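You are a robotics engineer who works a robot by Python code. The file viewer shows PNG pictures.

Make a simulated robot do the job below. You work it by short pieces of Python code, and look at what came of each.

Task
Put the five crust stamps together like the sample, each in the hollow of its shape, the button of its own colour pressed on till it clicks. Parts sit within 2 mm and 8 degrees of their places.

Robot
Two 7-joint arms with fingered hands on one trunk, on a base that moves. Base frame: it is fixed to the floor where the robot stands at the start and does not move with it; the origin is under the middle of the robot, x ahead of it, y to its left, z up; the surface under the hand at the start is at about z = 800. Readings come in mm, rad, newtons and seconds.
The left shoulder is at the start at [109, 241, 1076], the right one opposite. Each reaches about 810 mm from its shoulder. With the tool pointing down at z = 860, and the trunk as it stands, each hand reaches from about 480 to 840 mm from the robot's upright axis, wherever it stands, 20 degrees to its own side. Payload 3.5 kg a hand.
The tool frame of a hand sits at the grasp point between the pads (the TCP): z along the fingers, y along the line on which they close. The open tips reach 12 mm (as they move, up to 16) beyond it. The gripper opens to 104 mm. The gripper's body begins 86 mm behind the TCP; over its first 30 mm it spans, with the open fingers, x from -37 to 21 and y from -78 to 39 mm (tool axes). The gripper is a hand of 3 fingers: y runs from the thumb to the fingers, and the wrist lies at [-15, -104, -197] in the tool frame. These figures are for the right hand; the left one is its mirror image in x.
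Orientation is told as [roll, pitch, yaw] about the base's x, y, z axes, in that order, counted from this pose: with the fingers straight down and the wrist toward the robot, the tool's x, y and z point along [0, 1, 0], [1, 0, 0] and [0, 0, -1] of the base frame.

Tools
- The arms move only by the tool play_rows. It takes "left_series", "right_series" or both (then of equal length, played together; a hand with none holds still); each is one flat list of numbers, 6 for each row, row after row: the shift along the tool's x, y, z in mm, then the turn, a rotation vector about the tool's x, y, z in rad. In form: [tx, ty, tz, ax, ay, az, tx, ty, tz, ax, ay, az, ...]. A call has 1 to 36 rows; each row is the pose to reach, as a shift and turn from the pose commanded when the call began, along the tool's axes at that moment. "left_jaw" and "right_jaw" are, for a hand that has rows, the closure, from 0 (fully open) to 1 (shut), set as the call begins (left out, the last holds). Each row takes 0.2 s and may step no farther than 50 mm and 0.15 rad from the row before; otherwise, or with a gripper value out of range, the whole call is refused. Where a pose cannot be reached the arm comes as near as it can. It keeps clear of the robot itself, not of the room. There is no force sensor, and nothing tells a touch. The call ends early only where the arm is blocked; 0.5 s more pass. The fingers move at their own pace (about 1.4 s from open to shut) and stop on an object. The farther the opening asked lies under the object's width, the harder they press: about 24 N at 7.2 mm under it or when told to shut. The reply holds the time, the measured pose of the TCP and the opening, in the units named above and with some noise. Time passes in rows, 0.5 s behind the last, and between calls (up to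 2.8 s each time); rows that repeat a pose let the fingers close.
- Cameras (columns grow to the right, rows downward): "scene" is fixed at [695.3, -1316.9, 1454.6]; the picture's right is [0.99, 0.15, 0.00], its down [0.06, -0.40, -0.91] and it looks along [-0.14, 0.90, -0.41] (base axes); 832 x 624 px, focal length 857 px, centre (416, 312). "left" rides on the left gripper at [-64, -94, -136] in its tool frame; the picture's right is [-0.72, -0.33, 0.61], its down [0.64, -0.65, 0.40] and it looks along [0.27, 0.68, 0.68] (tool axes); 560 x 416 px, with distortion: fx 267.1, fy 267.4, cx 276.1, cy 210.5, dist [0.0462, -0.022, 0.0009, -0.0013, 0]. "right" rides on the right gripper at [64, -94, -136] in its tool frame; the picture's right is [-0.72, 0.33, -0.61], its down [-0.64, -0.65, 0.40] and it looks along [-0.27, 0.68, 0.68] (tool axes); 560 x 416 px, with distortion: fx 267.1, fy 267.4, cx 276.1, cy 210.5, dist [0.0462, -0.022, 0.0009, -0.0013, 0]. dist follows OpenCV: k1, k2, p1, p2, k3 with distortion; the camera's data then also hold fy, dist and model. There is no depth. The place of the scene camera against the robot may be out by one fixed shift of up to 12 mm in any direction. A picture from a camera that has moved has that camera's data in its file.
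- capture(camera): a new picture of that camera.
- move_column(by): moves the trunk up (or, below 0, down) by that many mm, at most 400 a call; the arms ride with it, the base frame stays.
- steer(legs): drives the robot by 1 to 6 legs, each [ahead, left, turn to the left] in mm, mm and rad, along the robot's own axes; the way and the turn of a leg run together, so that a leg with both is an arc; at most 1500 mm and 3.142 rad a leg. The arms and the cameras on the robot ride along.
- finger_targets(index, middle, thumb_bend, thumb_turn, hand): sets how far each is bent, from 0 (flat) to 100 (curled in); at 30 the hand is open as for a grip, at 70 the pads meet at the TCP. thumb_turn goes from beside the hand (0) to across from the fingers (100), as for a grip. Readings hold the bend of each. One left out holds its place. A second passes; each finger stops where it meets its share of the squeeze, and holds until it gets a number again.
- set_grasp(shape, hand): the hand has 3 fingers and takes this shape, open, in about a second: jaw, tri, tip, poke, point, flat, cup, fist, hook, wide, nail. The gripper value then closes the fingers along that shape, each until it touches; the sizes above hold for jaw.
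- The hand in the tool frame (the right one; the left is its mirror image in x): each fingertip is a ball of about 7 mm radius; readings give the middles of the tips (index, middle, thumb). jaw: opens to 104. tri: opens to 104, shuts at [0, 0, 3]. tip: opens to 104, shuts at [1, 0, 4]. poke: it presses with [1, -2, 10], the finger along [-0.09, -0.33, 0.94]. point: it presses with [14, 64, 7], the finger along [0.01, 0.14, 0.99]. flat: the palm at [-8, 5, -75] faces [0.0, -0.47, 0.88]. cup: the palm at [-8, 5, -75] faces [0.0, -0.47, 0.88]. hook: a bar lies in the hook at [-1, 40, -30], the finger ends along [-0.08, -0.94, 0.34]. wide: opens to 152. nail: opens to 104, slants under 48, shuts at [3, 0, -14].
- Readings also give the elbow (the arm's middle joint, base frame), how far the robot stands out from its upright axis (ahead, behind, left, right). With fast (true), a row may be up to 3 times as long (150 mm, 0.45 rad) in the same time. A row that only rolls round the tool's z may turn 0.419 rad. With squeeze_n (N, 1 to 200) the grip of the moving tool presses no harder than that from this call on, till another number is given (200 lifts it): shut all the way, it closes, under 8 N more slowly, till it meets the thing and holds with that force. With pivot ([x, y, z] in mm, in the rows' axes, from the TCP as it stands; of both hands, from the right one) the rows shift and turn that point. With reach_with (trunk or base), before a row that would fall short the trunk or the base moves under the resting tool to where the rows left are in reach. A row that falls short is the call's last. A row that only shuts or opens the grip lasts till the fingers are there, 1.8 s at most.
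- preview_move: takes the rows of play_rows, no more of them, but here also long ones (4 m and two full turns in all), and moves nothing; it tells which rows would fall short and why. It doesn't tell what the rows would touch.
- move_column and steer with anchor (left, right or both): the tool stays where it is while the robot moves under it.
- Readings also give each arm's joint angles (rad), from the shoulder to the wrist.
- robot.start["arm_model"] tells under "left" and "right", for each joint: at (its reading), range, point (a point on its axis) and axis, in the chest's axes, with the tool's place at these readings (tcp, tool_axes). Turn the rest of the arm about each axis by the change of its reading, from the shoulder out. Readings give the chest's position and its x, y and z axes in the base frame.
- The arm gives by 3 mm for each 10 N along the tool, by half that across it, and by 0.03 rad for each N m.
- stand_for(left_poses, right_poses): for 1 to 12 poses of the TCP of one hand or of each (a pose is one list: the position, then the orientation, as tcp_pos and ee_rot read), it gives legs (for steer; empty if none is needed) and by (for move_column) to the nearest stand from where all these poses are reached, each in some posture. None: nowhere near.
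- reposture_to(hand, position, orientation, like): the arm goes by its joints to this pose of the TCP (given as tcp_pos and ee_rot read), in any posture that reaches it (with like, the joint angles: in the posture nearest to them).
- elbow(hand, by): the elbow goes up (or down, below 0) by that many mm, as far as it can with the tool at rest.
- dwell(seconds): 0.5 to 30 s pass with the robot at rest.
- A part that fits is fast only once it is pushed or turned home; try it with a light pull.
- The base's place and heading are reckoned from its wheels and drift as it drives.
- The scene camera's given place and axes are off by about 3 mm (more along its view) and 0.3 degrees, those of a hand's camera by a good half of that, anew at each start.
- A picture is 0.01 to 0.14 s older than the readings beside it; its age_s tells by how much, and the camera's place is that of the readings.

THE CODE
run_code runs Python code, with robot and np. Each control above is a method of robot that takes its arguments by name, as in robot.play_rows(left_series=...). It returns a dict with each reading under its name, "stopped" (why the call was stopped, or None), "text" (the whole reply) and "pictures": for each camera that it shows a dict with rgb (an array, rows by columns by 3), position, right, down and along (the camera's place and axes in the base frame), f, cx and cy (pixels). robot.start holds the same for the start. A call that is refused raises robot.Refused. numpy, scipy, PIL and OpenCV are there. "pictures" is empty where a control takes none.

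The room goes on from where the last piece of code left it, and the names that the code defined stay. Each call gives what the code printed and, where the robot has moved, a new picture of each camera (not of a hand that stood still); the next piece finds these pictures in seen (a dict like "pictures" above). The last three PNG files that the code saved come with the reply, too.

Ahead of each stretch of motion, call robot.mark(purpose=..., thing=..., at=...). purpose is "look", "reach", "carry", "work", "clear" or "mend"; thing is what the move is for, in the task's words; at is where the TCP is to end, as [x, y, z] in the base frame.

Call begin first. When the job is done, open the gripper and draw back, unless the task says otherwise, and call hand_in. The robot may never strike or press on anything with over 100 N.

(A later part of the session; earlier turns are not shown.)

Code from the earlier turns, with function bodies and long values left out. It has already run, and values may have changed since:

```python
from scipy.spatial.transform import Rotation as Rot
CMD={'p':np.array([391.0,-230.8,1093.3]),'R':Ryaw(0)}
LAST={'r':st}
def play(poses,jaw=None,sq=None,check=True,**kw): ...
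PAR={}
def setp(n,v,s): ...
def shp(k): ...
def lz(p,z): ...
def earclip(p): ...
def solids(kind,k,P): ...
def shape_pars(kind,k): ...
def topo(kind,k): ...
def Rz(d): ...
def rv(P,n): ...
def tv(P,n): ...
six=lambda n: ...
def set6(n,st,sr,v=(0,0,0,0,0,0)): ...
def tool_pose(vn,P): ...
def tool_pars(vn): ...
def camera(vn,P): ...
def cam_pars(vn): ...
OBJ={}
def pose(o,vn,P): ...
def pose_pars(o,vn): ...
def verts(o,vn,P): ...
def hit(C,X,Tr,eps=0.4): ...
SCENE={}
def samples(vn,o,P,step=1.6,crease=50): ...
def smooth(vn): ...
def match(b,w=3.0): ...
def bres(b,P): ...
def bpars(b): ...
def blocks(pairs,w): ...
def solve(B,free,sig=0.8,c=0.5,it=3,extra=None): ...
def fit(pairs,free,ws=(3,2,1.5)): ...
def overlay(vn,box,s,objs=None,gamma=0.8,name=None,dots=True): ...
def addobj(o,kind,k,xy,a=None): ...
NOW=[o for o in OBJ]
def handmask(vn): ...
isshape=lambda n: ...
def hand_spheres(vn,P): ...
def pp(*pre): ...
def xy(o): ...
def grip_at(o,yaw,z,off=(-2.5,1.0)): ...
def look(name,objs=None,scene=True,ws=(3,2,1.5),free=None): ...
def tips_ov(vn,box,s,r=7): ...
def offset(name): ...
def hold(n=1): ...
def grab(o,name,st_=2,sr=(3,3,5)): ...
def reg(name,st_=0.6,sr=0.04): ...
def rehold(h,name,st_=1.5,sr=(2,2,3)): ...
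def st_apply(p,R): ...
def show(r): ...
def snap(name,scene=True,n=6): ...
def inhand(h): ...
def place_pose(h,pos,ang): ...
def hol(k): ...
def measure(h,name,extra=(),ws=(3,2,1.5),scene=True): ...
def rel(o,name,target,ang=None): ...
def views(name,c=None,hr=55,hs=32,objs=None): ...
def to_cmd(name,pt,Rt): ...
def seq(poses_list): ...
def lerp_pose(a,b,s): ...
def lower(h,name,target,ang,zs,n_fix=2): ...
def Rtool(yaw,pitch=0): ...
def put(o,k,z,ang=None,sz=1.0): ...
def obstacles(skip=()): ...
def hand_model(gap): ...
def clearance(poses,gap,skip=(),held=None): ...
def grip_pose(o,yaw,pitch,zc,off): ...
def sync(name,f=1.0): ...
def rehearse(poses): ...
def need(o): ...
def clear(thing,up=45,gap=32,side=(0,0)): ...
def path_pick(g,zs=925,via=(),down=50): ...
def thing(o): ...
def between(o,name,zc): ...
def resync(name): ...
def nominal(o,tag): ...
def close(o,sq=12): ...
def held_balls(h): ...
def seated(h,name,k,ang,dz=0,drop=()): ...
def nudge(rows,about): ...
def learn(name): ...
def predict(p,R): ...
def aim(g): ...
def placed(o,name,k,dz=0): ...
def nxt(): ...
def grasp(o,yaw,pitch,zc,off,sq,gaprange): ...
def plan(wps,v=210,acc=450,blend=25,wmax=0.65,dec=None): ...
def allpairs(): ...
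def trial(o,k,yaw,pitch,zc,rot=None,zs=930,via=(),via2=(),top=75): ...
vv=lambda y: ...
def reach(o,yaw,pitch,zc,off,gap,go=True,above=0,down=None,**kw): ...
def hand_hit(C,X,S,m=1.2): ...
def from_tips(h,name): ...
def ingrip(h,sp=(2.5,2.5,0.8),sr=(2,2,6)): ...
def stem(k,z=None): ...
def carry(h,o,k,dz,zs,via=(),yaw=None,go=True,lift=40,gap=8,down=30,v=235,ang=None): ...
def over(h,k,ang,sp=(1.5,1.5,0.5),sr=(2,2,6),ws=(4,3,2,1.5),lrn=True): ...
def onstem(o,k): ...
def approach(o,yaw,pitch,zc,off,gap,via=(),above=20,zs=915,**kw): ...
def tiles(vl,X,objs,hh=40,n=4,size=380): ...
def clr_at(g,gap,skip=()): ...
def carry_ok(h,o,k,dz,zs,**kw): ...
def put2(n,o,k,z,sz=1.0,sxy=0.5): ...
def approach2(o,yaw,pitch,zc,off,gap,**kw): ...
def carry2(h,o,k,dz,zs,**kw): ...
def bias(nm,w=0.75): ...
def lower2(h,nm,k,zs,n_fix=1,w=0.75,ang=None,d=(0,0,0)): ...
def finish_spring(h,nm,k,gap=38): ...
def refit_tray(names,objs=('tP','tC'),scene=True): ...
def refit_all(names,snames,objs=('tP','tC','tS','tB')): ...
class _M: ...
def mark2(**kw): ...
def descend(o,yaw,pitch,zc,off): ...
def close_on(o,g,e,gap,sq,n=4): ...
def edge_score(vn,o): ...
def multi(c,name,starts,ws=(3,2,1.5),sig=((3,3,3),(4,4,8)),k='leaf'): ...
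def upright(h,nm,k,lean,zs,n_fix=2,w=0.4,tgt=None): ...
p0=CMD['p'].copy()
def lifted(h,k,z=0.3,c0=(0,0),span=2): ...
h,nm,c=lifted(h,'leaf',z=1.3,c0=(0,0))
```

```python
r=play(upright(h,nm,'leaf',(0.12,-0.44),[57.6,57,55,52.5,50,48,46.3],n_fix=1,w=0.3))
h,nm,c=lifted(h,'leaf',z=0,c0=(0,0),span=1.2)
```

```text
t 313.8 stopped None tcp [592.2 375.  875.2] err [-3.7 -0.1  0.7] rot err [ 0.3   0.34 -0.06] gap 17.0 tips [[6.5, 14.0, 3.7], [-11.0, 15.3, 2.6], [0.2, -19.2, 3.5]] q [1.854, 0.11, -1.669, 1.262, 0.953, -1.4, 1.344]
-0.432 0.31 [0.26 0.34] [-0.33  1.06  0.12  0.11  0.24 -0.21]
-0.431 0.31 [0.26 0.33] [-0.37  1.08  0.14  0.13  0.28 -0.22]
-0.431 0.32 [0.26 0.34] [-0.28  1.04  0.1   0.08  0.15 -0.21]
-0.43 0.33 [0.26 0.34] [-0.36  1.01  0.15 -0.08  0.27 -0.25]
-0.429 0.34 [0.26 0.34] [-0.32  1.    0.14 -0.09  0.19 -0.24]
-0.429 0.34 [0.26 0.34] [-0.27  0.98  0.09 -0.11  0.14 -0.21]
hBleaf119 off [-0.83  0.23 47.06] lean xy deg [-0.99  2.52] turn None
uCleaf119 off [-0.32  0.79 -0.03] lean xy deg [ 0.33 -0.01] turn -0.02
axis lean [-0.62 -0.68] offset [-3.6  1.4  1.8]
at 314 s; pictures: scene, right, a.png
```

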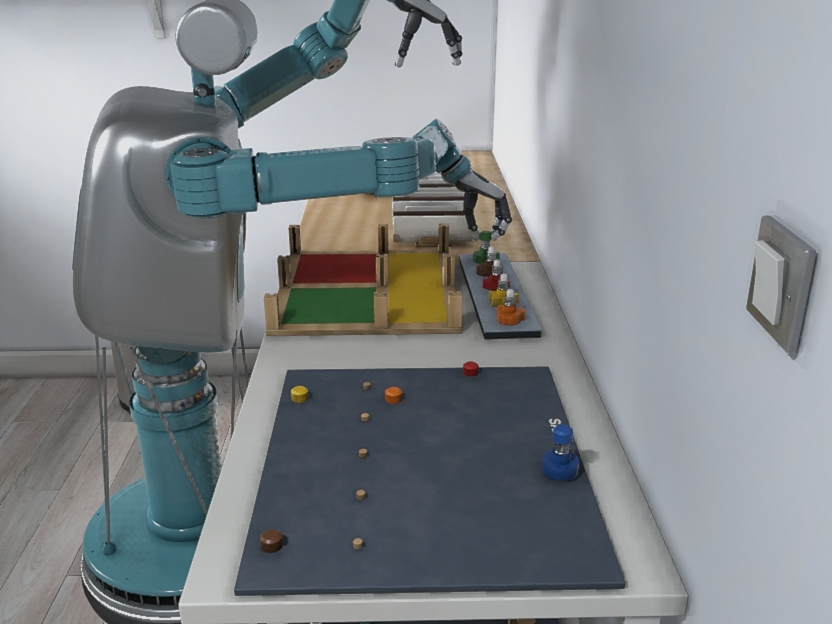

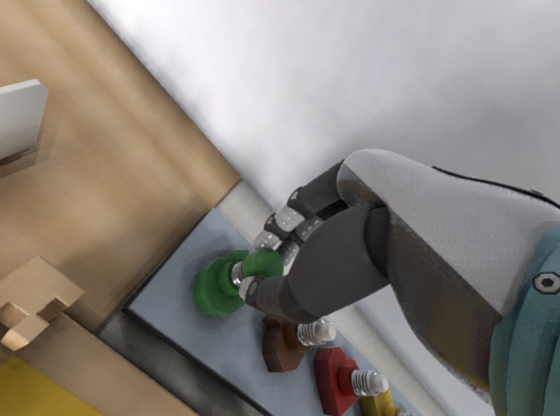

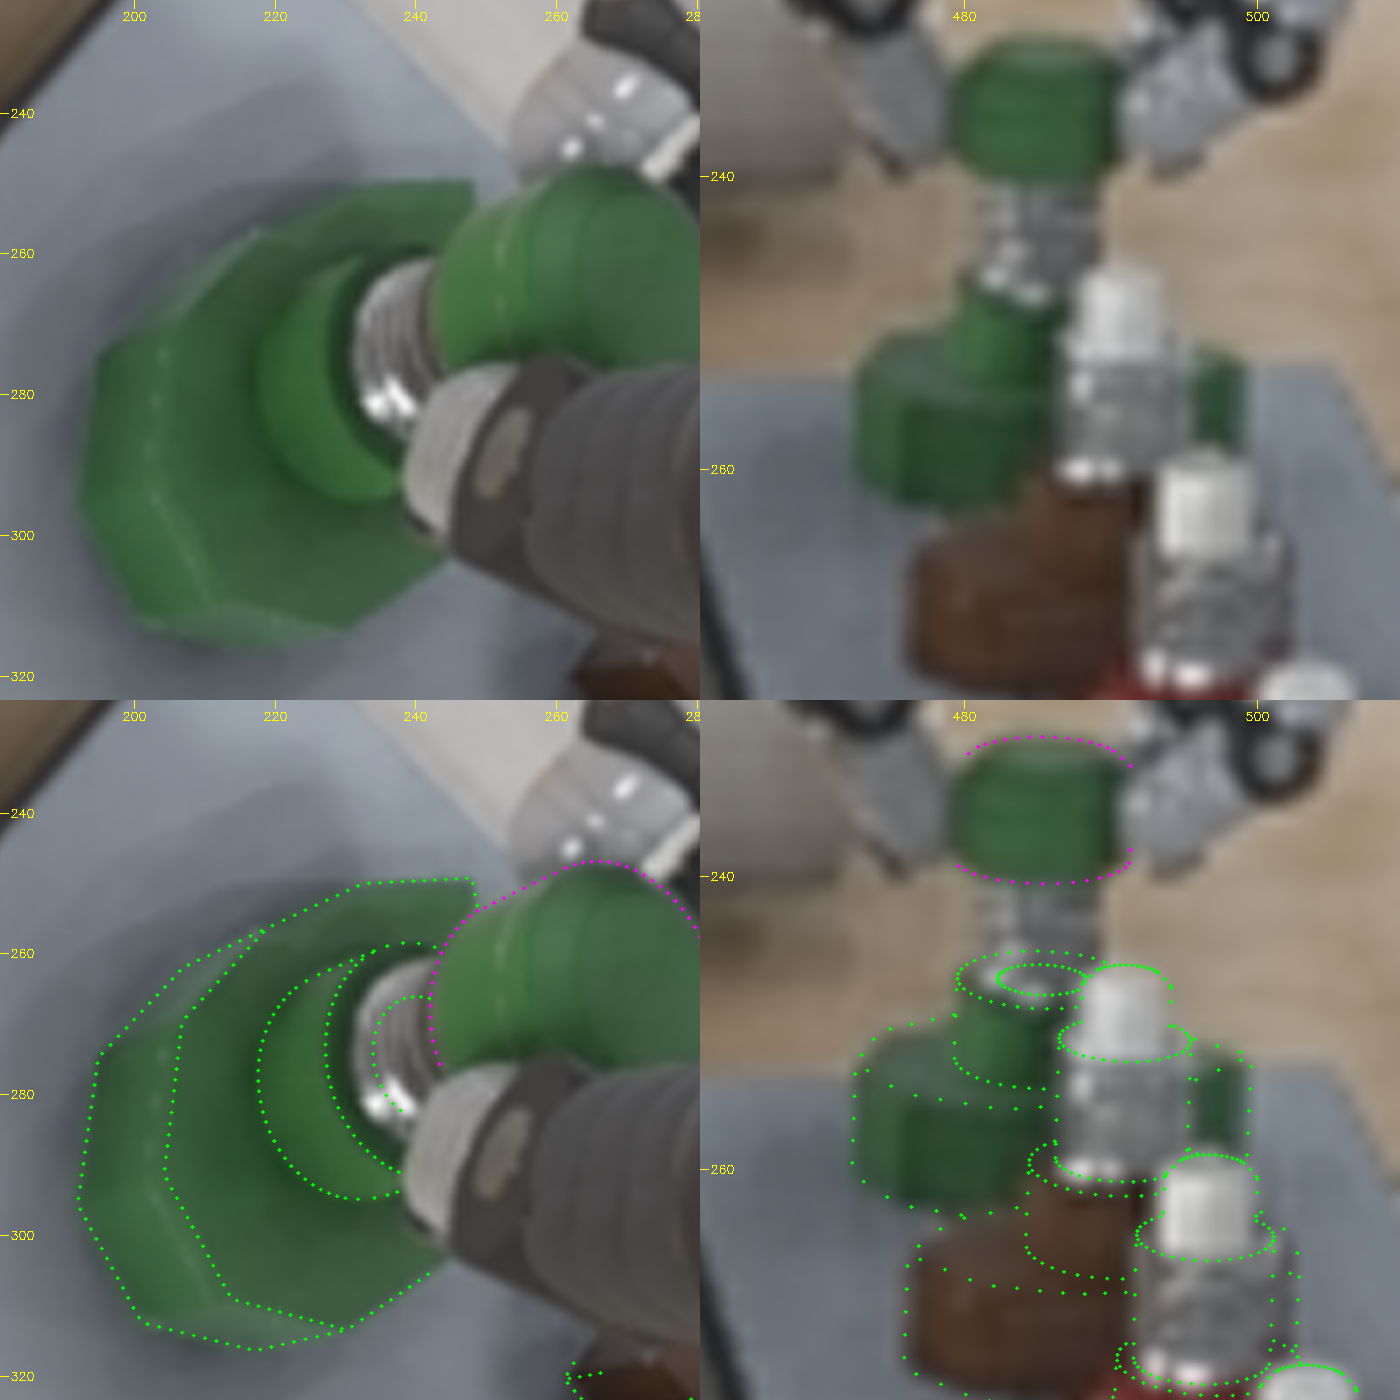

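```python
def finish_button(k,c,gap=42,up=30):
    pc=pose(c,None,PAR)[0]
    for n,m in zip(six('tC'+k+':'),six(c+':')): setp(n,PAR[m],0.5)
    for t in ('tP','tS'):
        setp(t+k+':x',pc[0],0.6);setp(t+k+':y',pc[1],0.6)
    put2('tB'+k,'Bleaf',k,47.0)
    r=clear(k+' button',up=up,gap=gap)
    name=nxt();look(name,objs=[o for o in NOW if not o.endswith(k)])
    mine=tuple(t+k+':' for t in ('tC','tS','tB'))
    rr,B=fit([('R'+name,o) for o in SCENE['R'+name]]+[('S'+name,t+k) for t in ('tC','tB')],lambda n:n.startswith(mine+('v'+name+':',)),(3,2,1.5));print(rr)
    for t in ('tC','tS','tB'): rel(t+k,name,hol(k),PAR['tray:a'])
    for ax in 'xy': setp('tP'+k+':'+ax,PAR['tB'+k+':'+ax],0.5)
    views(name,hol(k)+[0,0,35]);learn(name)
finish_button('leaf',c)
```

```text
t 316.3 stopped None tcp [593.3 374.2 906.5] err [-2.6 -0.9  2. ] rot err [ 0.3   0.34 -0.06] gap 41.0 tips [[6.3, 28.0, 4.4], [-11.4, 28.1, 4.6], [-0.8, -28.9, 3.3]] q [1.908, 0.11, -1.655, 1.253, 1.005, -1.422, 1.311]
fit 0.34 tool [593.2 376.5 907. ] minus cmd [-2.6  1.3  2.5] rpy [-5.21 -1.9  15.18]
{'v120:x': 0.47, 'v120:y': 0.68, 'v120:z': 0.18, 'v120:rx': -0.01, 'v120:ry': -0.01, 'v120:rz': 0.02}
0.3
tCleaf off [-0.04  0.54  0.01] lean xy deg [ 0.34 -0.02] turn -0.04
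tSleaf off [ 0.08  0.56 28.87] lean xy deg [-0.03  0.05] turn -12.48
tBleaf off [-0.36  0.34 46.69] lean xy deg [-0.27 -0.18] turn -12.48
offset [-2.6  1.3  2.5] predicted [-2.8  0.2  1.6]
at 316 s; pictures: scene, right, a.png
```

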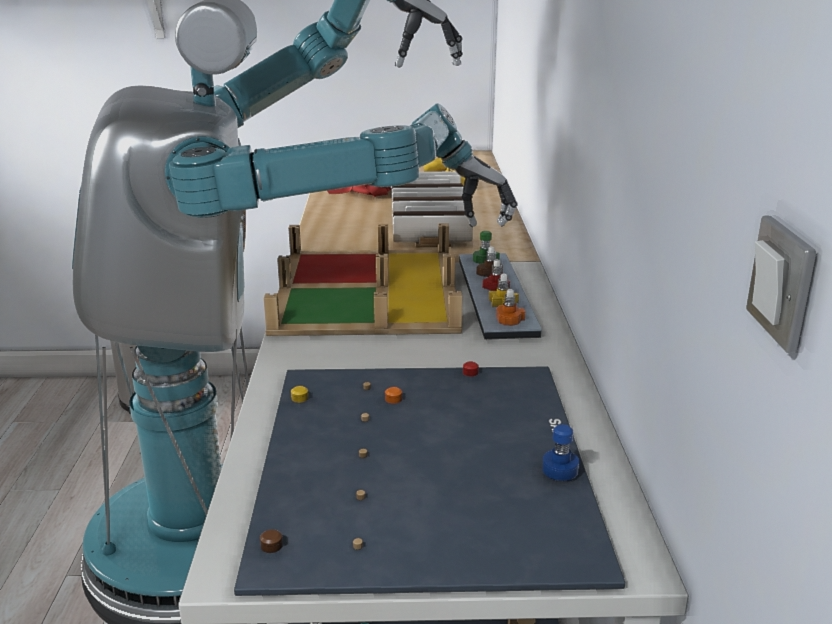

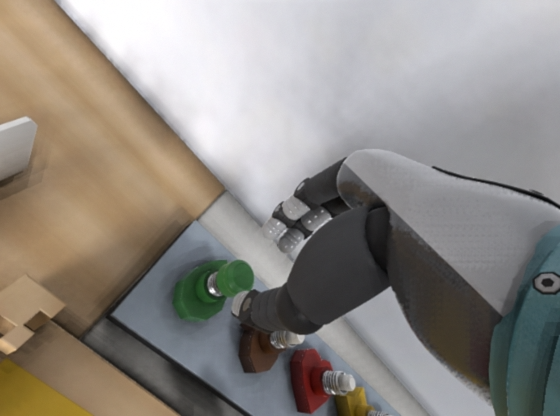

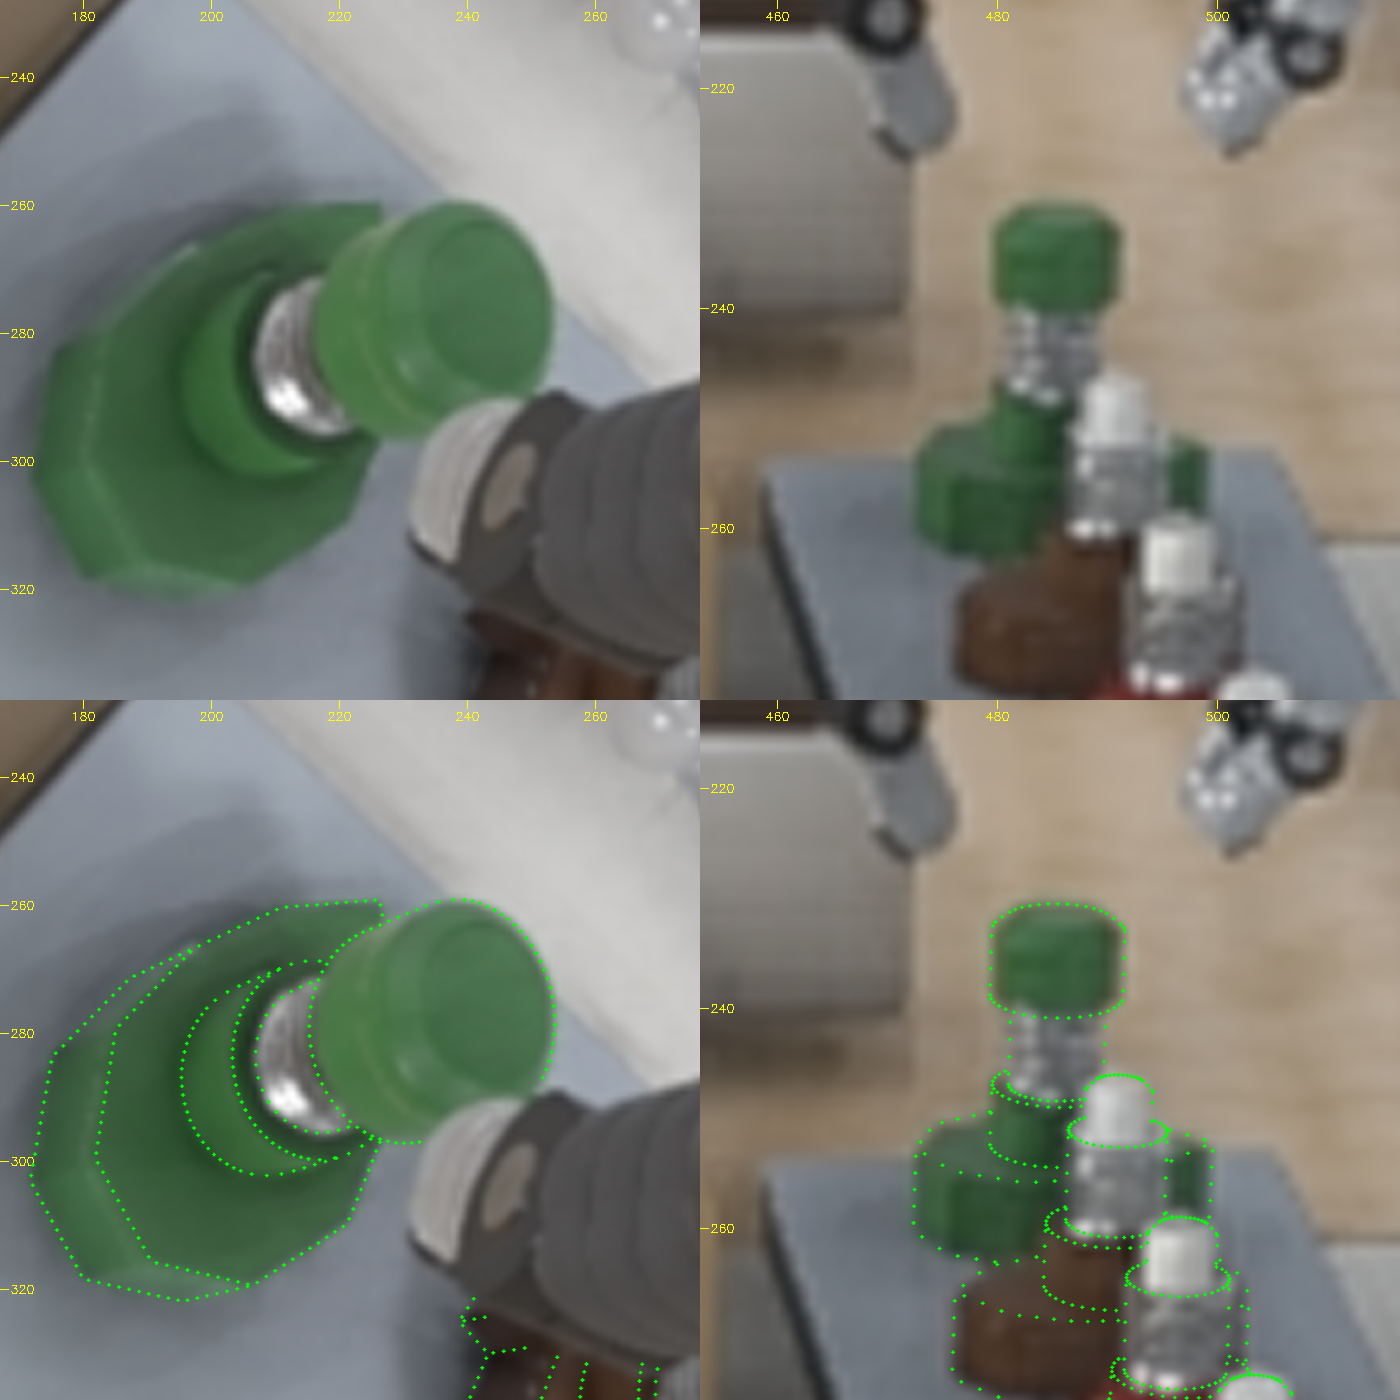

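```python
def trialB(o,k,yaw,yaw2=12,via=(600,-100)):
    g=aim(grip_pose(o,yaw,-2,9,(-0.7,0)));v=[(np.r_[via,915],Rtool((yaw+yaw2)/2,-2))] if via is not None else []
    ps=[(np.r_[CMD['p'][:2],915],CMD['R'])]+v+[(np.r_[g[0][:2],915],g[1]),g,(np.r_[g[0][:2],915],g[1])]+v+[(stem(k)+[0,0,95],Rtool(yaw2,-2)),(stem(k)+[0,0,55],Rtool(yaw2,-2))]
    t=rehearse(ps);return 'ok' if t.startswith('every') else t[28:130]
for o,k,ys in (('Bacorn','acorn',(-45,-30,-15,0)),('Bheart','heart',(0,15)),('Bstar','star',(-90,-60,0,30,45,60,75,90)),('Bpumpkin','pumpkin',(-15,0,15,30,45))):
    for y in ys: print(o,y,trialB(o,k,y),clr_at(grip_pose(o,y,-2,9,(-0.7,0)),42,(o,))[0])
```

```text
Bacorn -45 ok ('G4', 60)
Bacorn -30 ok ('G4', 51)
Bacorn -15 ok ('G4', 45)
Bacorn 0 ok ('G4', 43)
Bheart 0 ok ('frame', 92)
Bheart 15 ok ('Bpumpkin', 93)
Bstar -90  row 3, 4, 5, 6 (row 3: joint 4 at its end (1 is at the shoulder); short by 100.0 mm and 0.332 rad; an ('G0', 80)
Bstar -60  row 3, 4, 5, 6 (row 3: joint 4 at its end (1 is at the shoulder); short by 144.0 mm and 0.332 rad; an ('G1', 69)
Bstar 0  row 3, 4, 5, 6 (row 3: joint 4 at its end (1 is at the shoulder); short by 102.0 mm and 0.035 rad; an ('G0', 51)
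Bstar 30 ok ('G0', 49)
Bstar 45 ok ('G0', 48)
Bstar 60 ok ('G0', 52)
Bstar 75 ok ('G0', 59)
Bstar 90 ok ('G0', 69)
Bpumpkin -15 ok ('G0', 12)
Bpumpkin 0 ok ('G0', 18)
Bpumpkin 15 ok ('G0', 25)
Bpumpkin 30 ok ('G0', 33)
Bpumpkin 45 ok ('G1', 28)
at 316 s; pictures: scene
```

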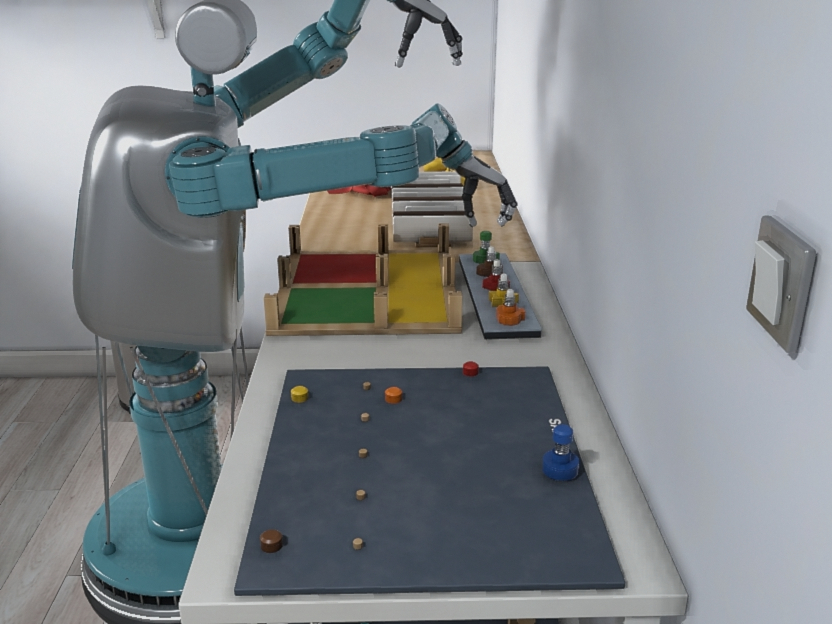

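```python
r=approach('Bacorn',-25,-2,9.0,(-0.7,0),42,above=20,zs=918,via=[((590,-110,918),Rtool(-5,-2))])
```

```text
29 [('Bacorn', 14), ('tBleaf', 17), ('tPleaf', 26), ('frame', 28)]
t 322.6 stopped None tcp [ 421.1 -557.3  840.6] err [-1.9  0.8 -1.4] rot err [ 0.21 -0.05 -0.09] gap 41.0 tips [[6.3, 28.0, 4.4], [-11.4, 28.1, 4.6], [-0.8, -28.9, 3.3]] q [2.171, 2.293, -1.665, 1.232, 1.463, -0.997, -0.267]
fit 0.3 tool [ 421.3 -557.9  841.5] minus cmd [-1.8  0.2 -0.5] rpy [ 1.000e-02 -2.130e+00 -2.506e+01]
{'v121:x': -1.02, 'v121:y': 0.11, 'v121:z': 0.03, 'v121:rx': -0.0, 'v121:ry': 0.0, 'v121:rz': 0.0}
moved [-0.06  0.01]
{'Bacorn:x': 419.41, 'Bacorn:y': -559.25}
at 323 s; pictures: scene, right, a.png
```

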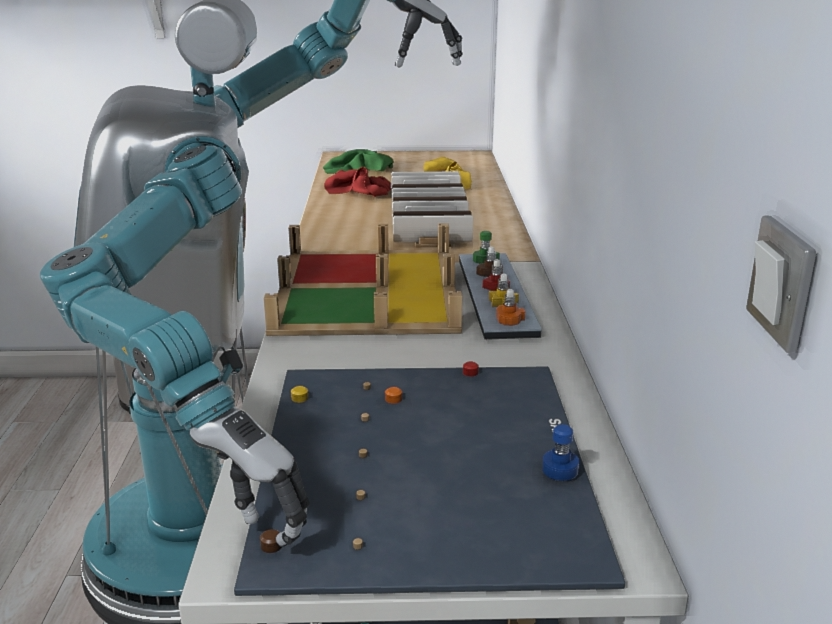

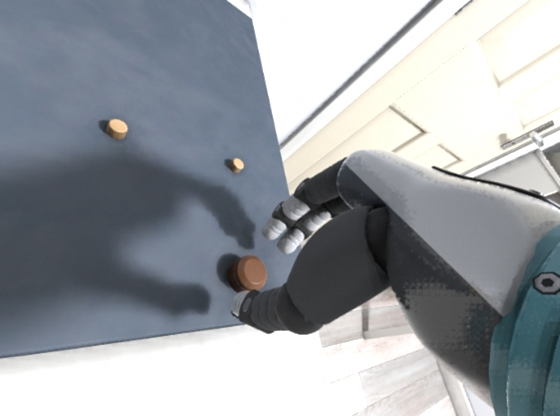

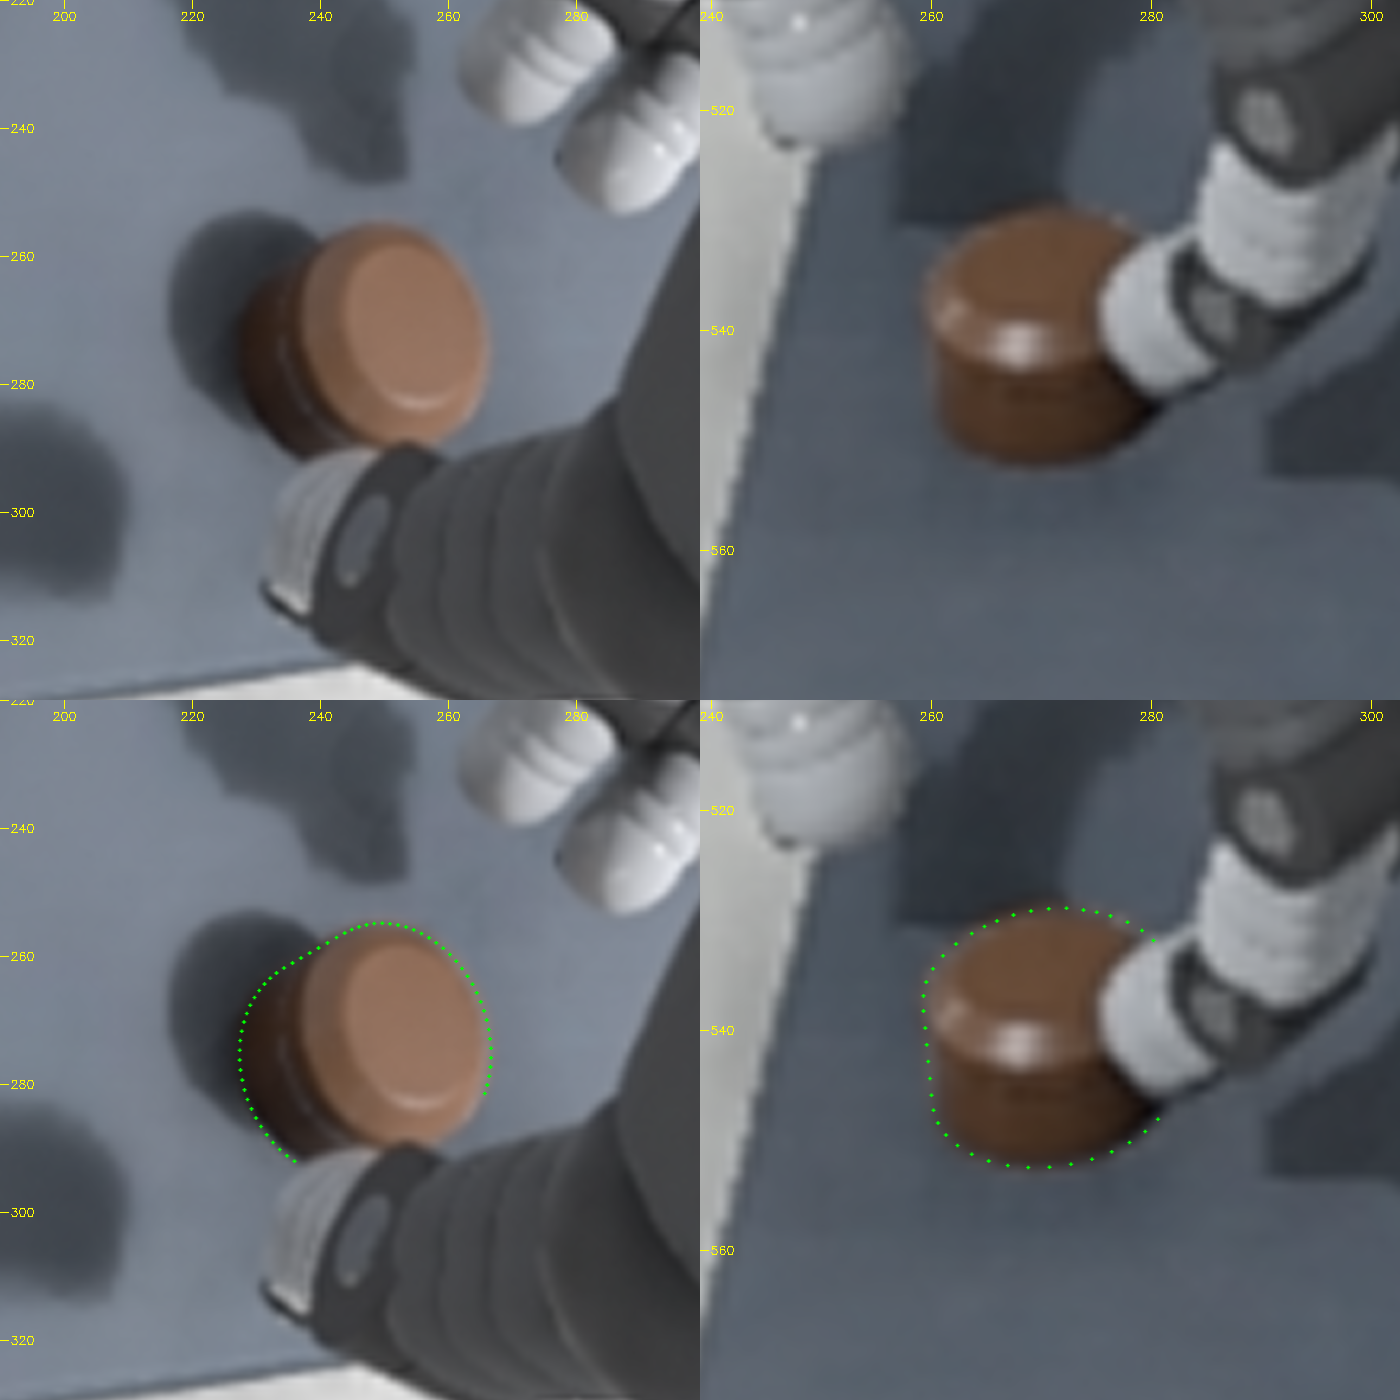

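```python
g,e=descend('Bacorn',-25,-2,9.0,(-0.9,-0.5));assert np.abs(e).max()<2.5
h=close_on('Bacorn',g,e,16,8,n=3)
h=ingrip(h,sr=(2,2,0));print(LAST['r']['right_bend'])
```

```text
offset [-1.8  0.2 -0.5] predicted [-3.3 -0.4  1.1]
t 323.6 stopped None tcp [ 421.4 -558.4  823.6] err [-1.   0.2  0.5] rot err [ 0.28 -0.02 -0.08] gap 41.1 tips [[6.3, 28.0, 4.4], [-11.4, 28.1, 4.6], [-0.8, -28.9, 3.3]] q [2.203, 2.299, -1.716, 1.213, 1.463, -0.962, -0.288]
fit 0.29 tool [ 420.4 -558.8  824. ] minus cmd [-2.  -0.2  0.9] rpy [  0.14  -2.17 -25.  ]
{'v122:x': -0.5, 'v122:y': 0.3, 'v122:z': 0.66, 'v122:rx': 0.0, 'v122:ry': -0.0, 'v122:rz': 0.0}
offset [-2.  -0.2  0.9] predicted [-2.7 -0.2  0.5]
Bacorn in tool [-0.84 -0.85  4.18]
to correct [-0.25  0.2  -0.9 ]
t 324.8 stopped None tcp [ 420.8 -558.3  823.2] err [-1.3  0.1  1. ] rot err [ 0.26 -0.07 -0.03] gap 21.6 tips [[5.1, 17.1, 4.1], [-10.3, 16.9, 2.9], [-0.4, -16.5, 2.2]] q [2.203, 2.3, -1.719, 1.215, 1.463, -0.96, -0.286]
fit 0.28 tool [ 419.4 -558.1  823.7] minus cmd [-2.7  0.3  1.5] rpy [  0.07  -1.93 -25.02]
{'v123:x': 0.21, 'v123:y': -0.31, 'v123:z': 0.15, 'v123:rx': 0.0, 'v123:ry': -0.0, 'v123:rz': -0.01}
axis from tips [-2.5  0.8]
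{'hBacorn123:x': -0.54, 'hBacorn123:y': -1.1, 'hBacorn123:z': -12.72, 'hBacorn123:rx': 0.09, 'hBacorn123:ry': 1.73, 'hBacorn123:rz': 25.0}
fit 0.27 sd [0.34, 0.34, 0.35, 1.84, 1.9, 0.0]
[62.0, 63.0, 62.0, 100.0]
at 325 s; pictures: scene, right, a.png
```

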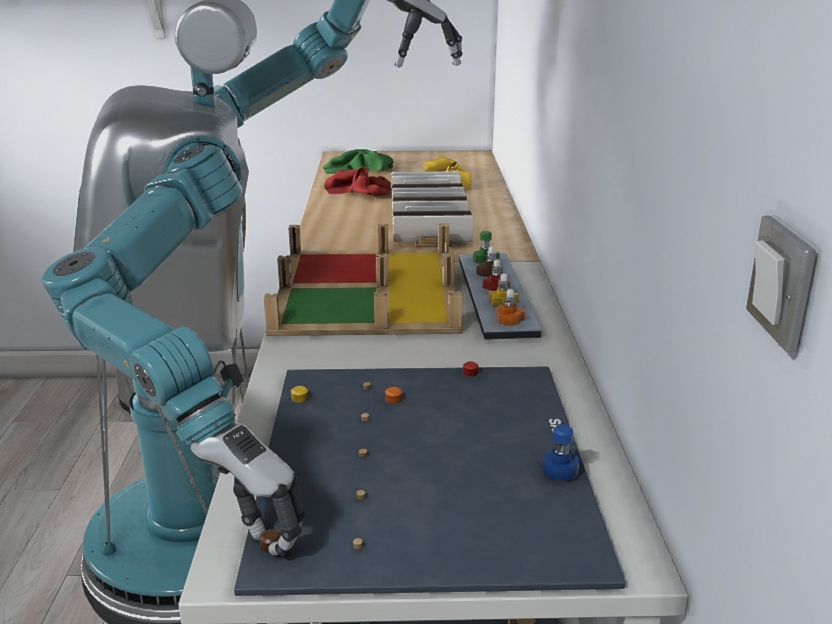

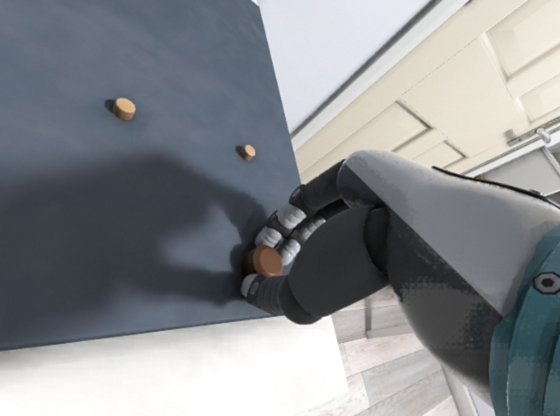

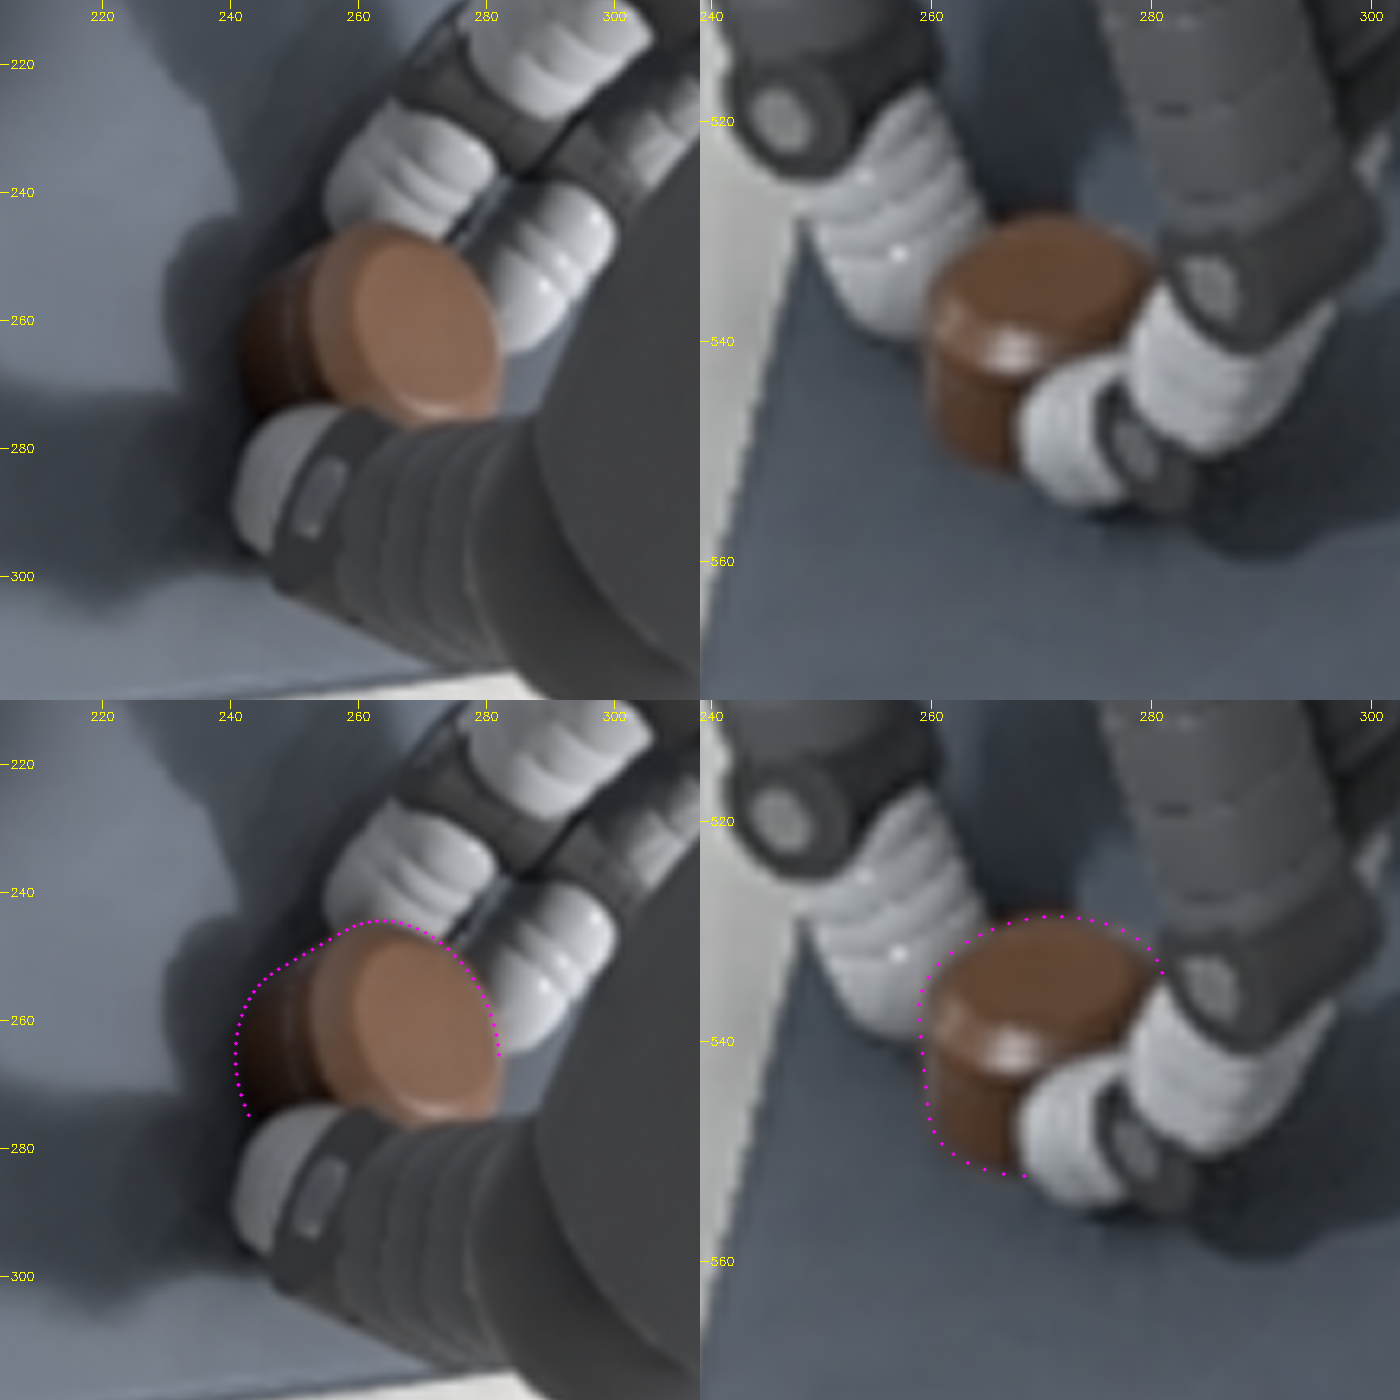

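```python
ang=carry_ok(h,'Bacorn','acorn',61,914,gap=20,yaw=12,down=20,sq=6,pre=(0.5,1.5),via=[((590,-110,914),Rtool(-5,-2))])
assert LAST['r']['right_finger_gap']>12
h,nm=over(h,'acorn',None,sp=(1.5,1.5,0.7),sr=(2,2,0))
```

```text
31 place yaw 12 [('frame', 23), ('tPheart', 29), ('tPstar', 34), ('tSheart', 39)]
t 331.2 stopped None tcp [607.4 301.2 890.8] err [-2.9 -1.   0.4] rot err [ 0.32  0.2  -0.13] gap 20.2 tips [[5.1, 17.1, 4.1], [-10.3, 16.9, 2.9], [0.1, -16.8, 2.9]] q [1.876, 0.405, -1.646, 1.566, 0.962, -1.391, 1.433]
{'hBacorn124:x': -0.65, 'hBacorn124:y': -1.54, 'hBacorn124:z': -12.67, 'hBacorn124:rx': 0.16, 'hBacorn124:ry': 2.43, 'hBacorn124:rz': 25.0}
fit 0.42 sd [0.41, 0.27, 0.44, 1.48, 1.7, 0.0]
hBacorn124 off [-0.94 -0.31 60.79] lean xy deg [ 0.74 -0.23] turn None
offset [-3.7  0.4  1.5] predicted [-2.8  0.3  1.7]
at 331 s; pictures: scene, right, a.png
```

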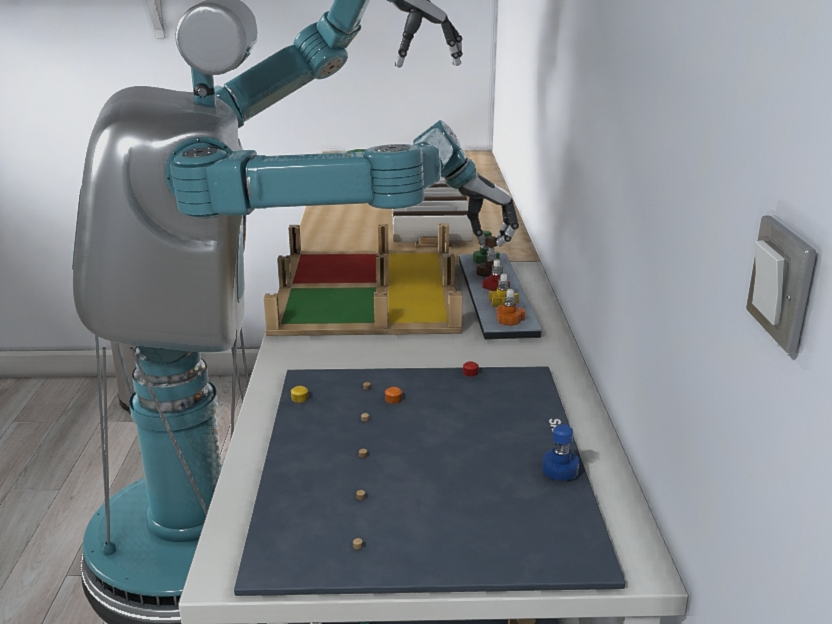

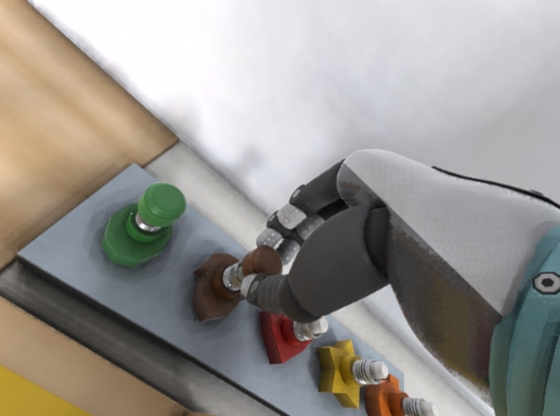

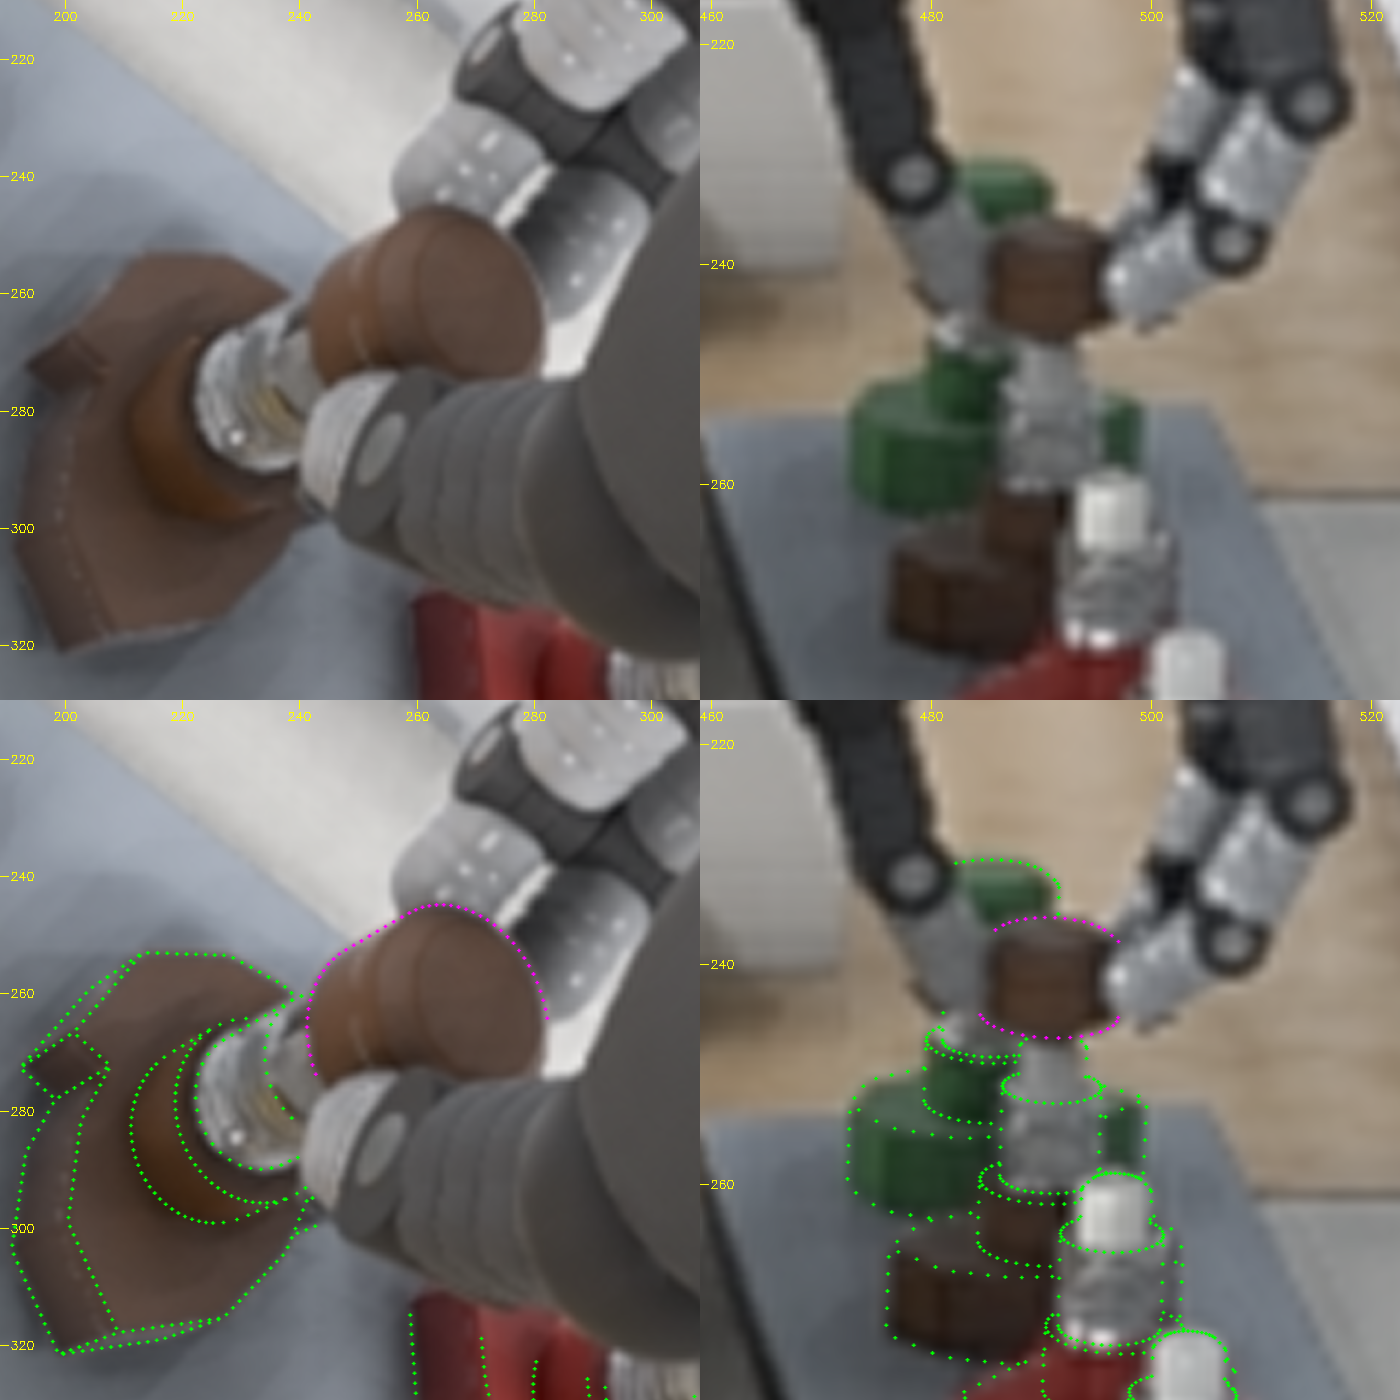

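```python
PAR[h+':ry']=2.1
r=play(lower2(h,nm,'acorn',[59.5,57.5,55.5,53,50],n_fix=1,w=0.55))
h,nm=over(h,'acorn',None,sp=(1.0,1.0,2),sr=(2,2,0))
```

```text
t 332.7 stopped None tcp [607.5 303.2 879.2] err [-3.2  0.5 -0.3] rot err [ 0.28  0.02 -0.26] gap 20.4 tips [[5.1, 17.1, 4.1], [-10.8, 15.6, 2.8], [0.1, -16.8, 2.9]] q [1.881, 0.394, -1.686, 1.56, 0.949, -1.368, 1.456]
{'hBacorn125:x': -0.82, 'hBacorn125:y': -1.55, 'hBacorn125:z': -12.49, 'hBacorn125:rx': -0.18, 'hBacorn125:ry': 2.7, 'hBacorn125:rz': 25.0}
fit 0.53 sd [0.43, 0.29, 0.48, 1.49, 1.76, 0.0]
hBacorn125 off [ 0.3   0.15 50.24] lean xy deg [0.42 0.57] turn None
offset [-2.8  0.6  1.7] predicted [-2.9  0.3  1.7]
at 333 s; pictures: scene, right, a.png
```

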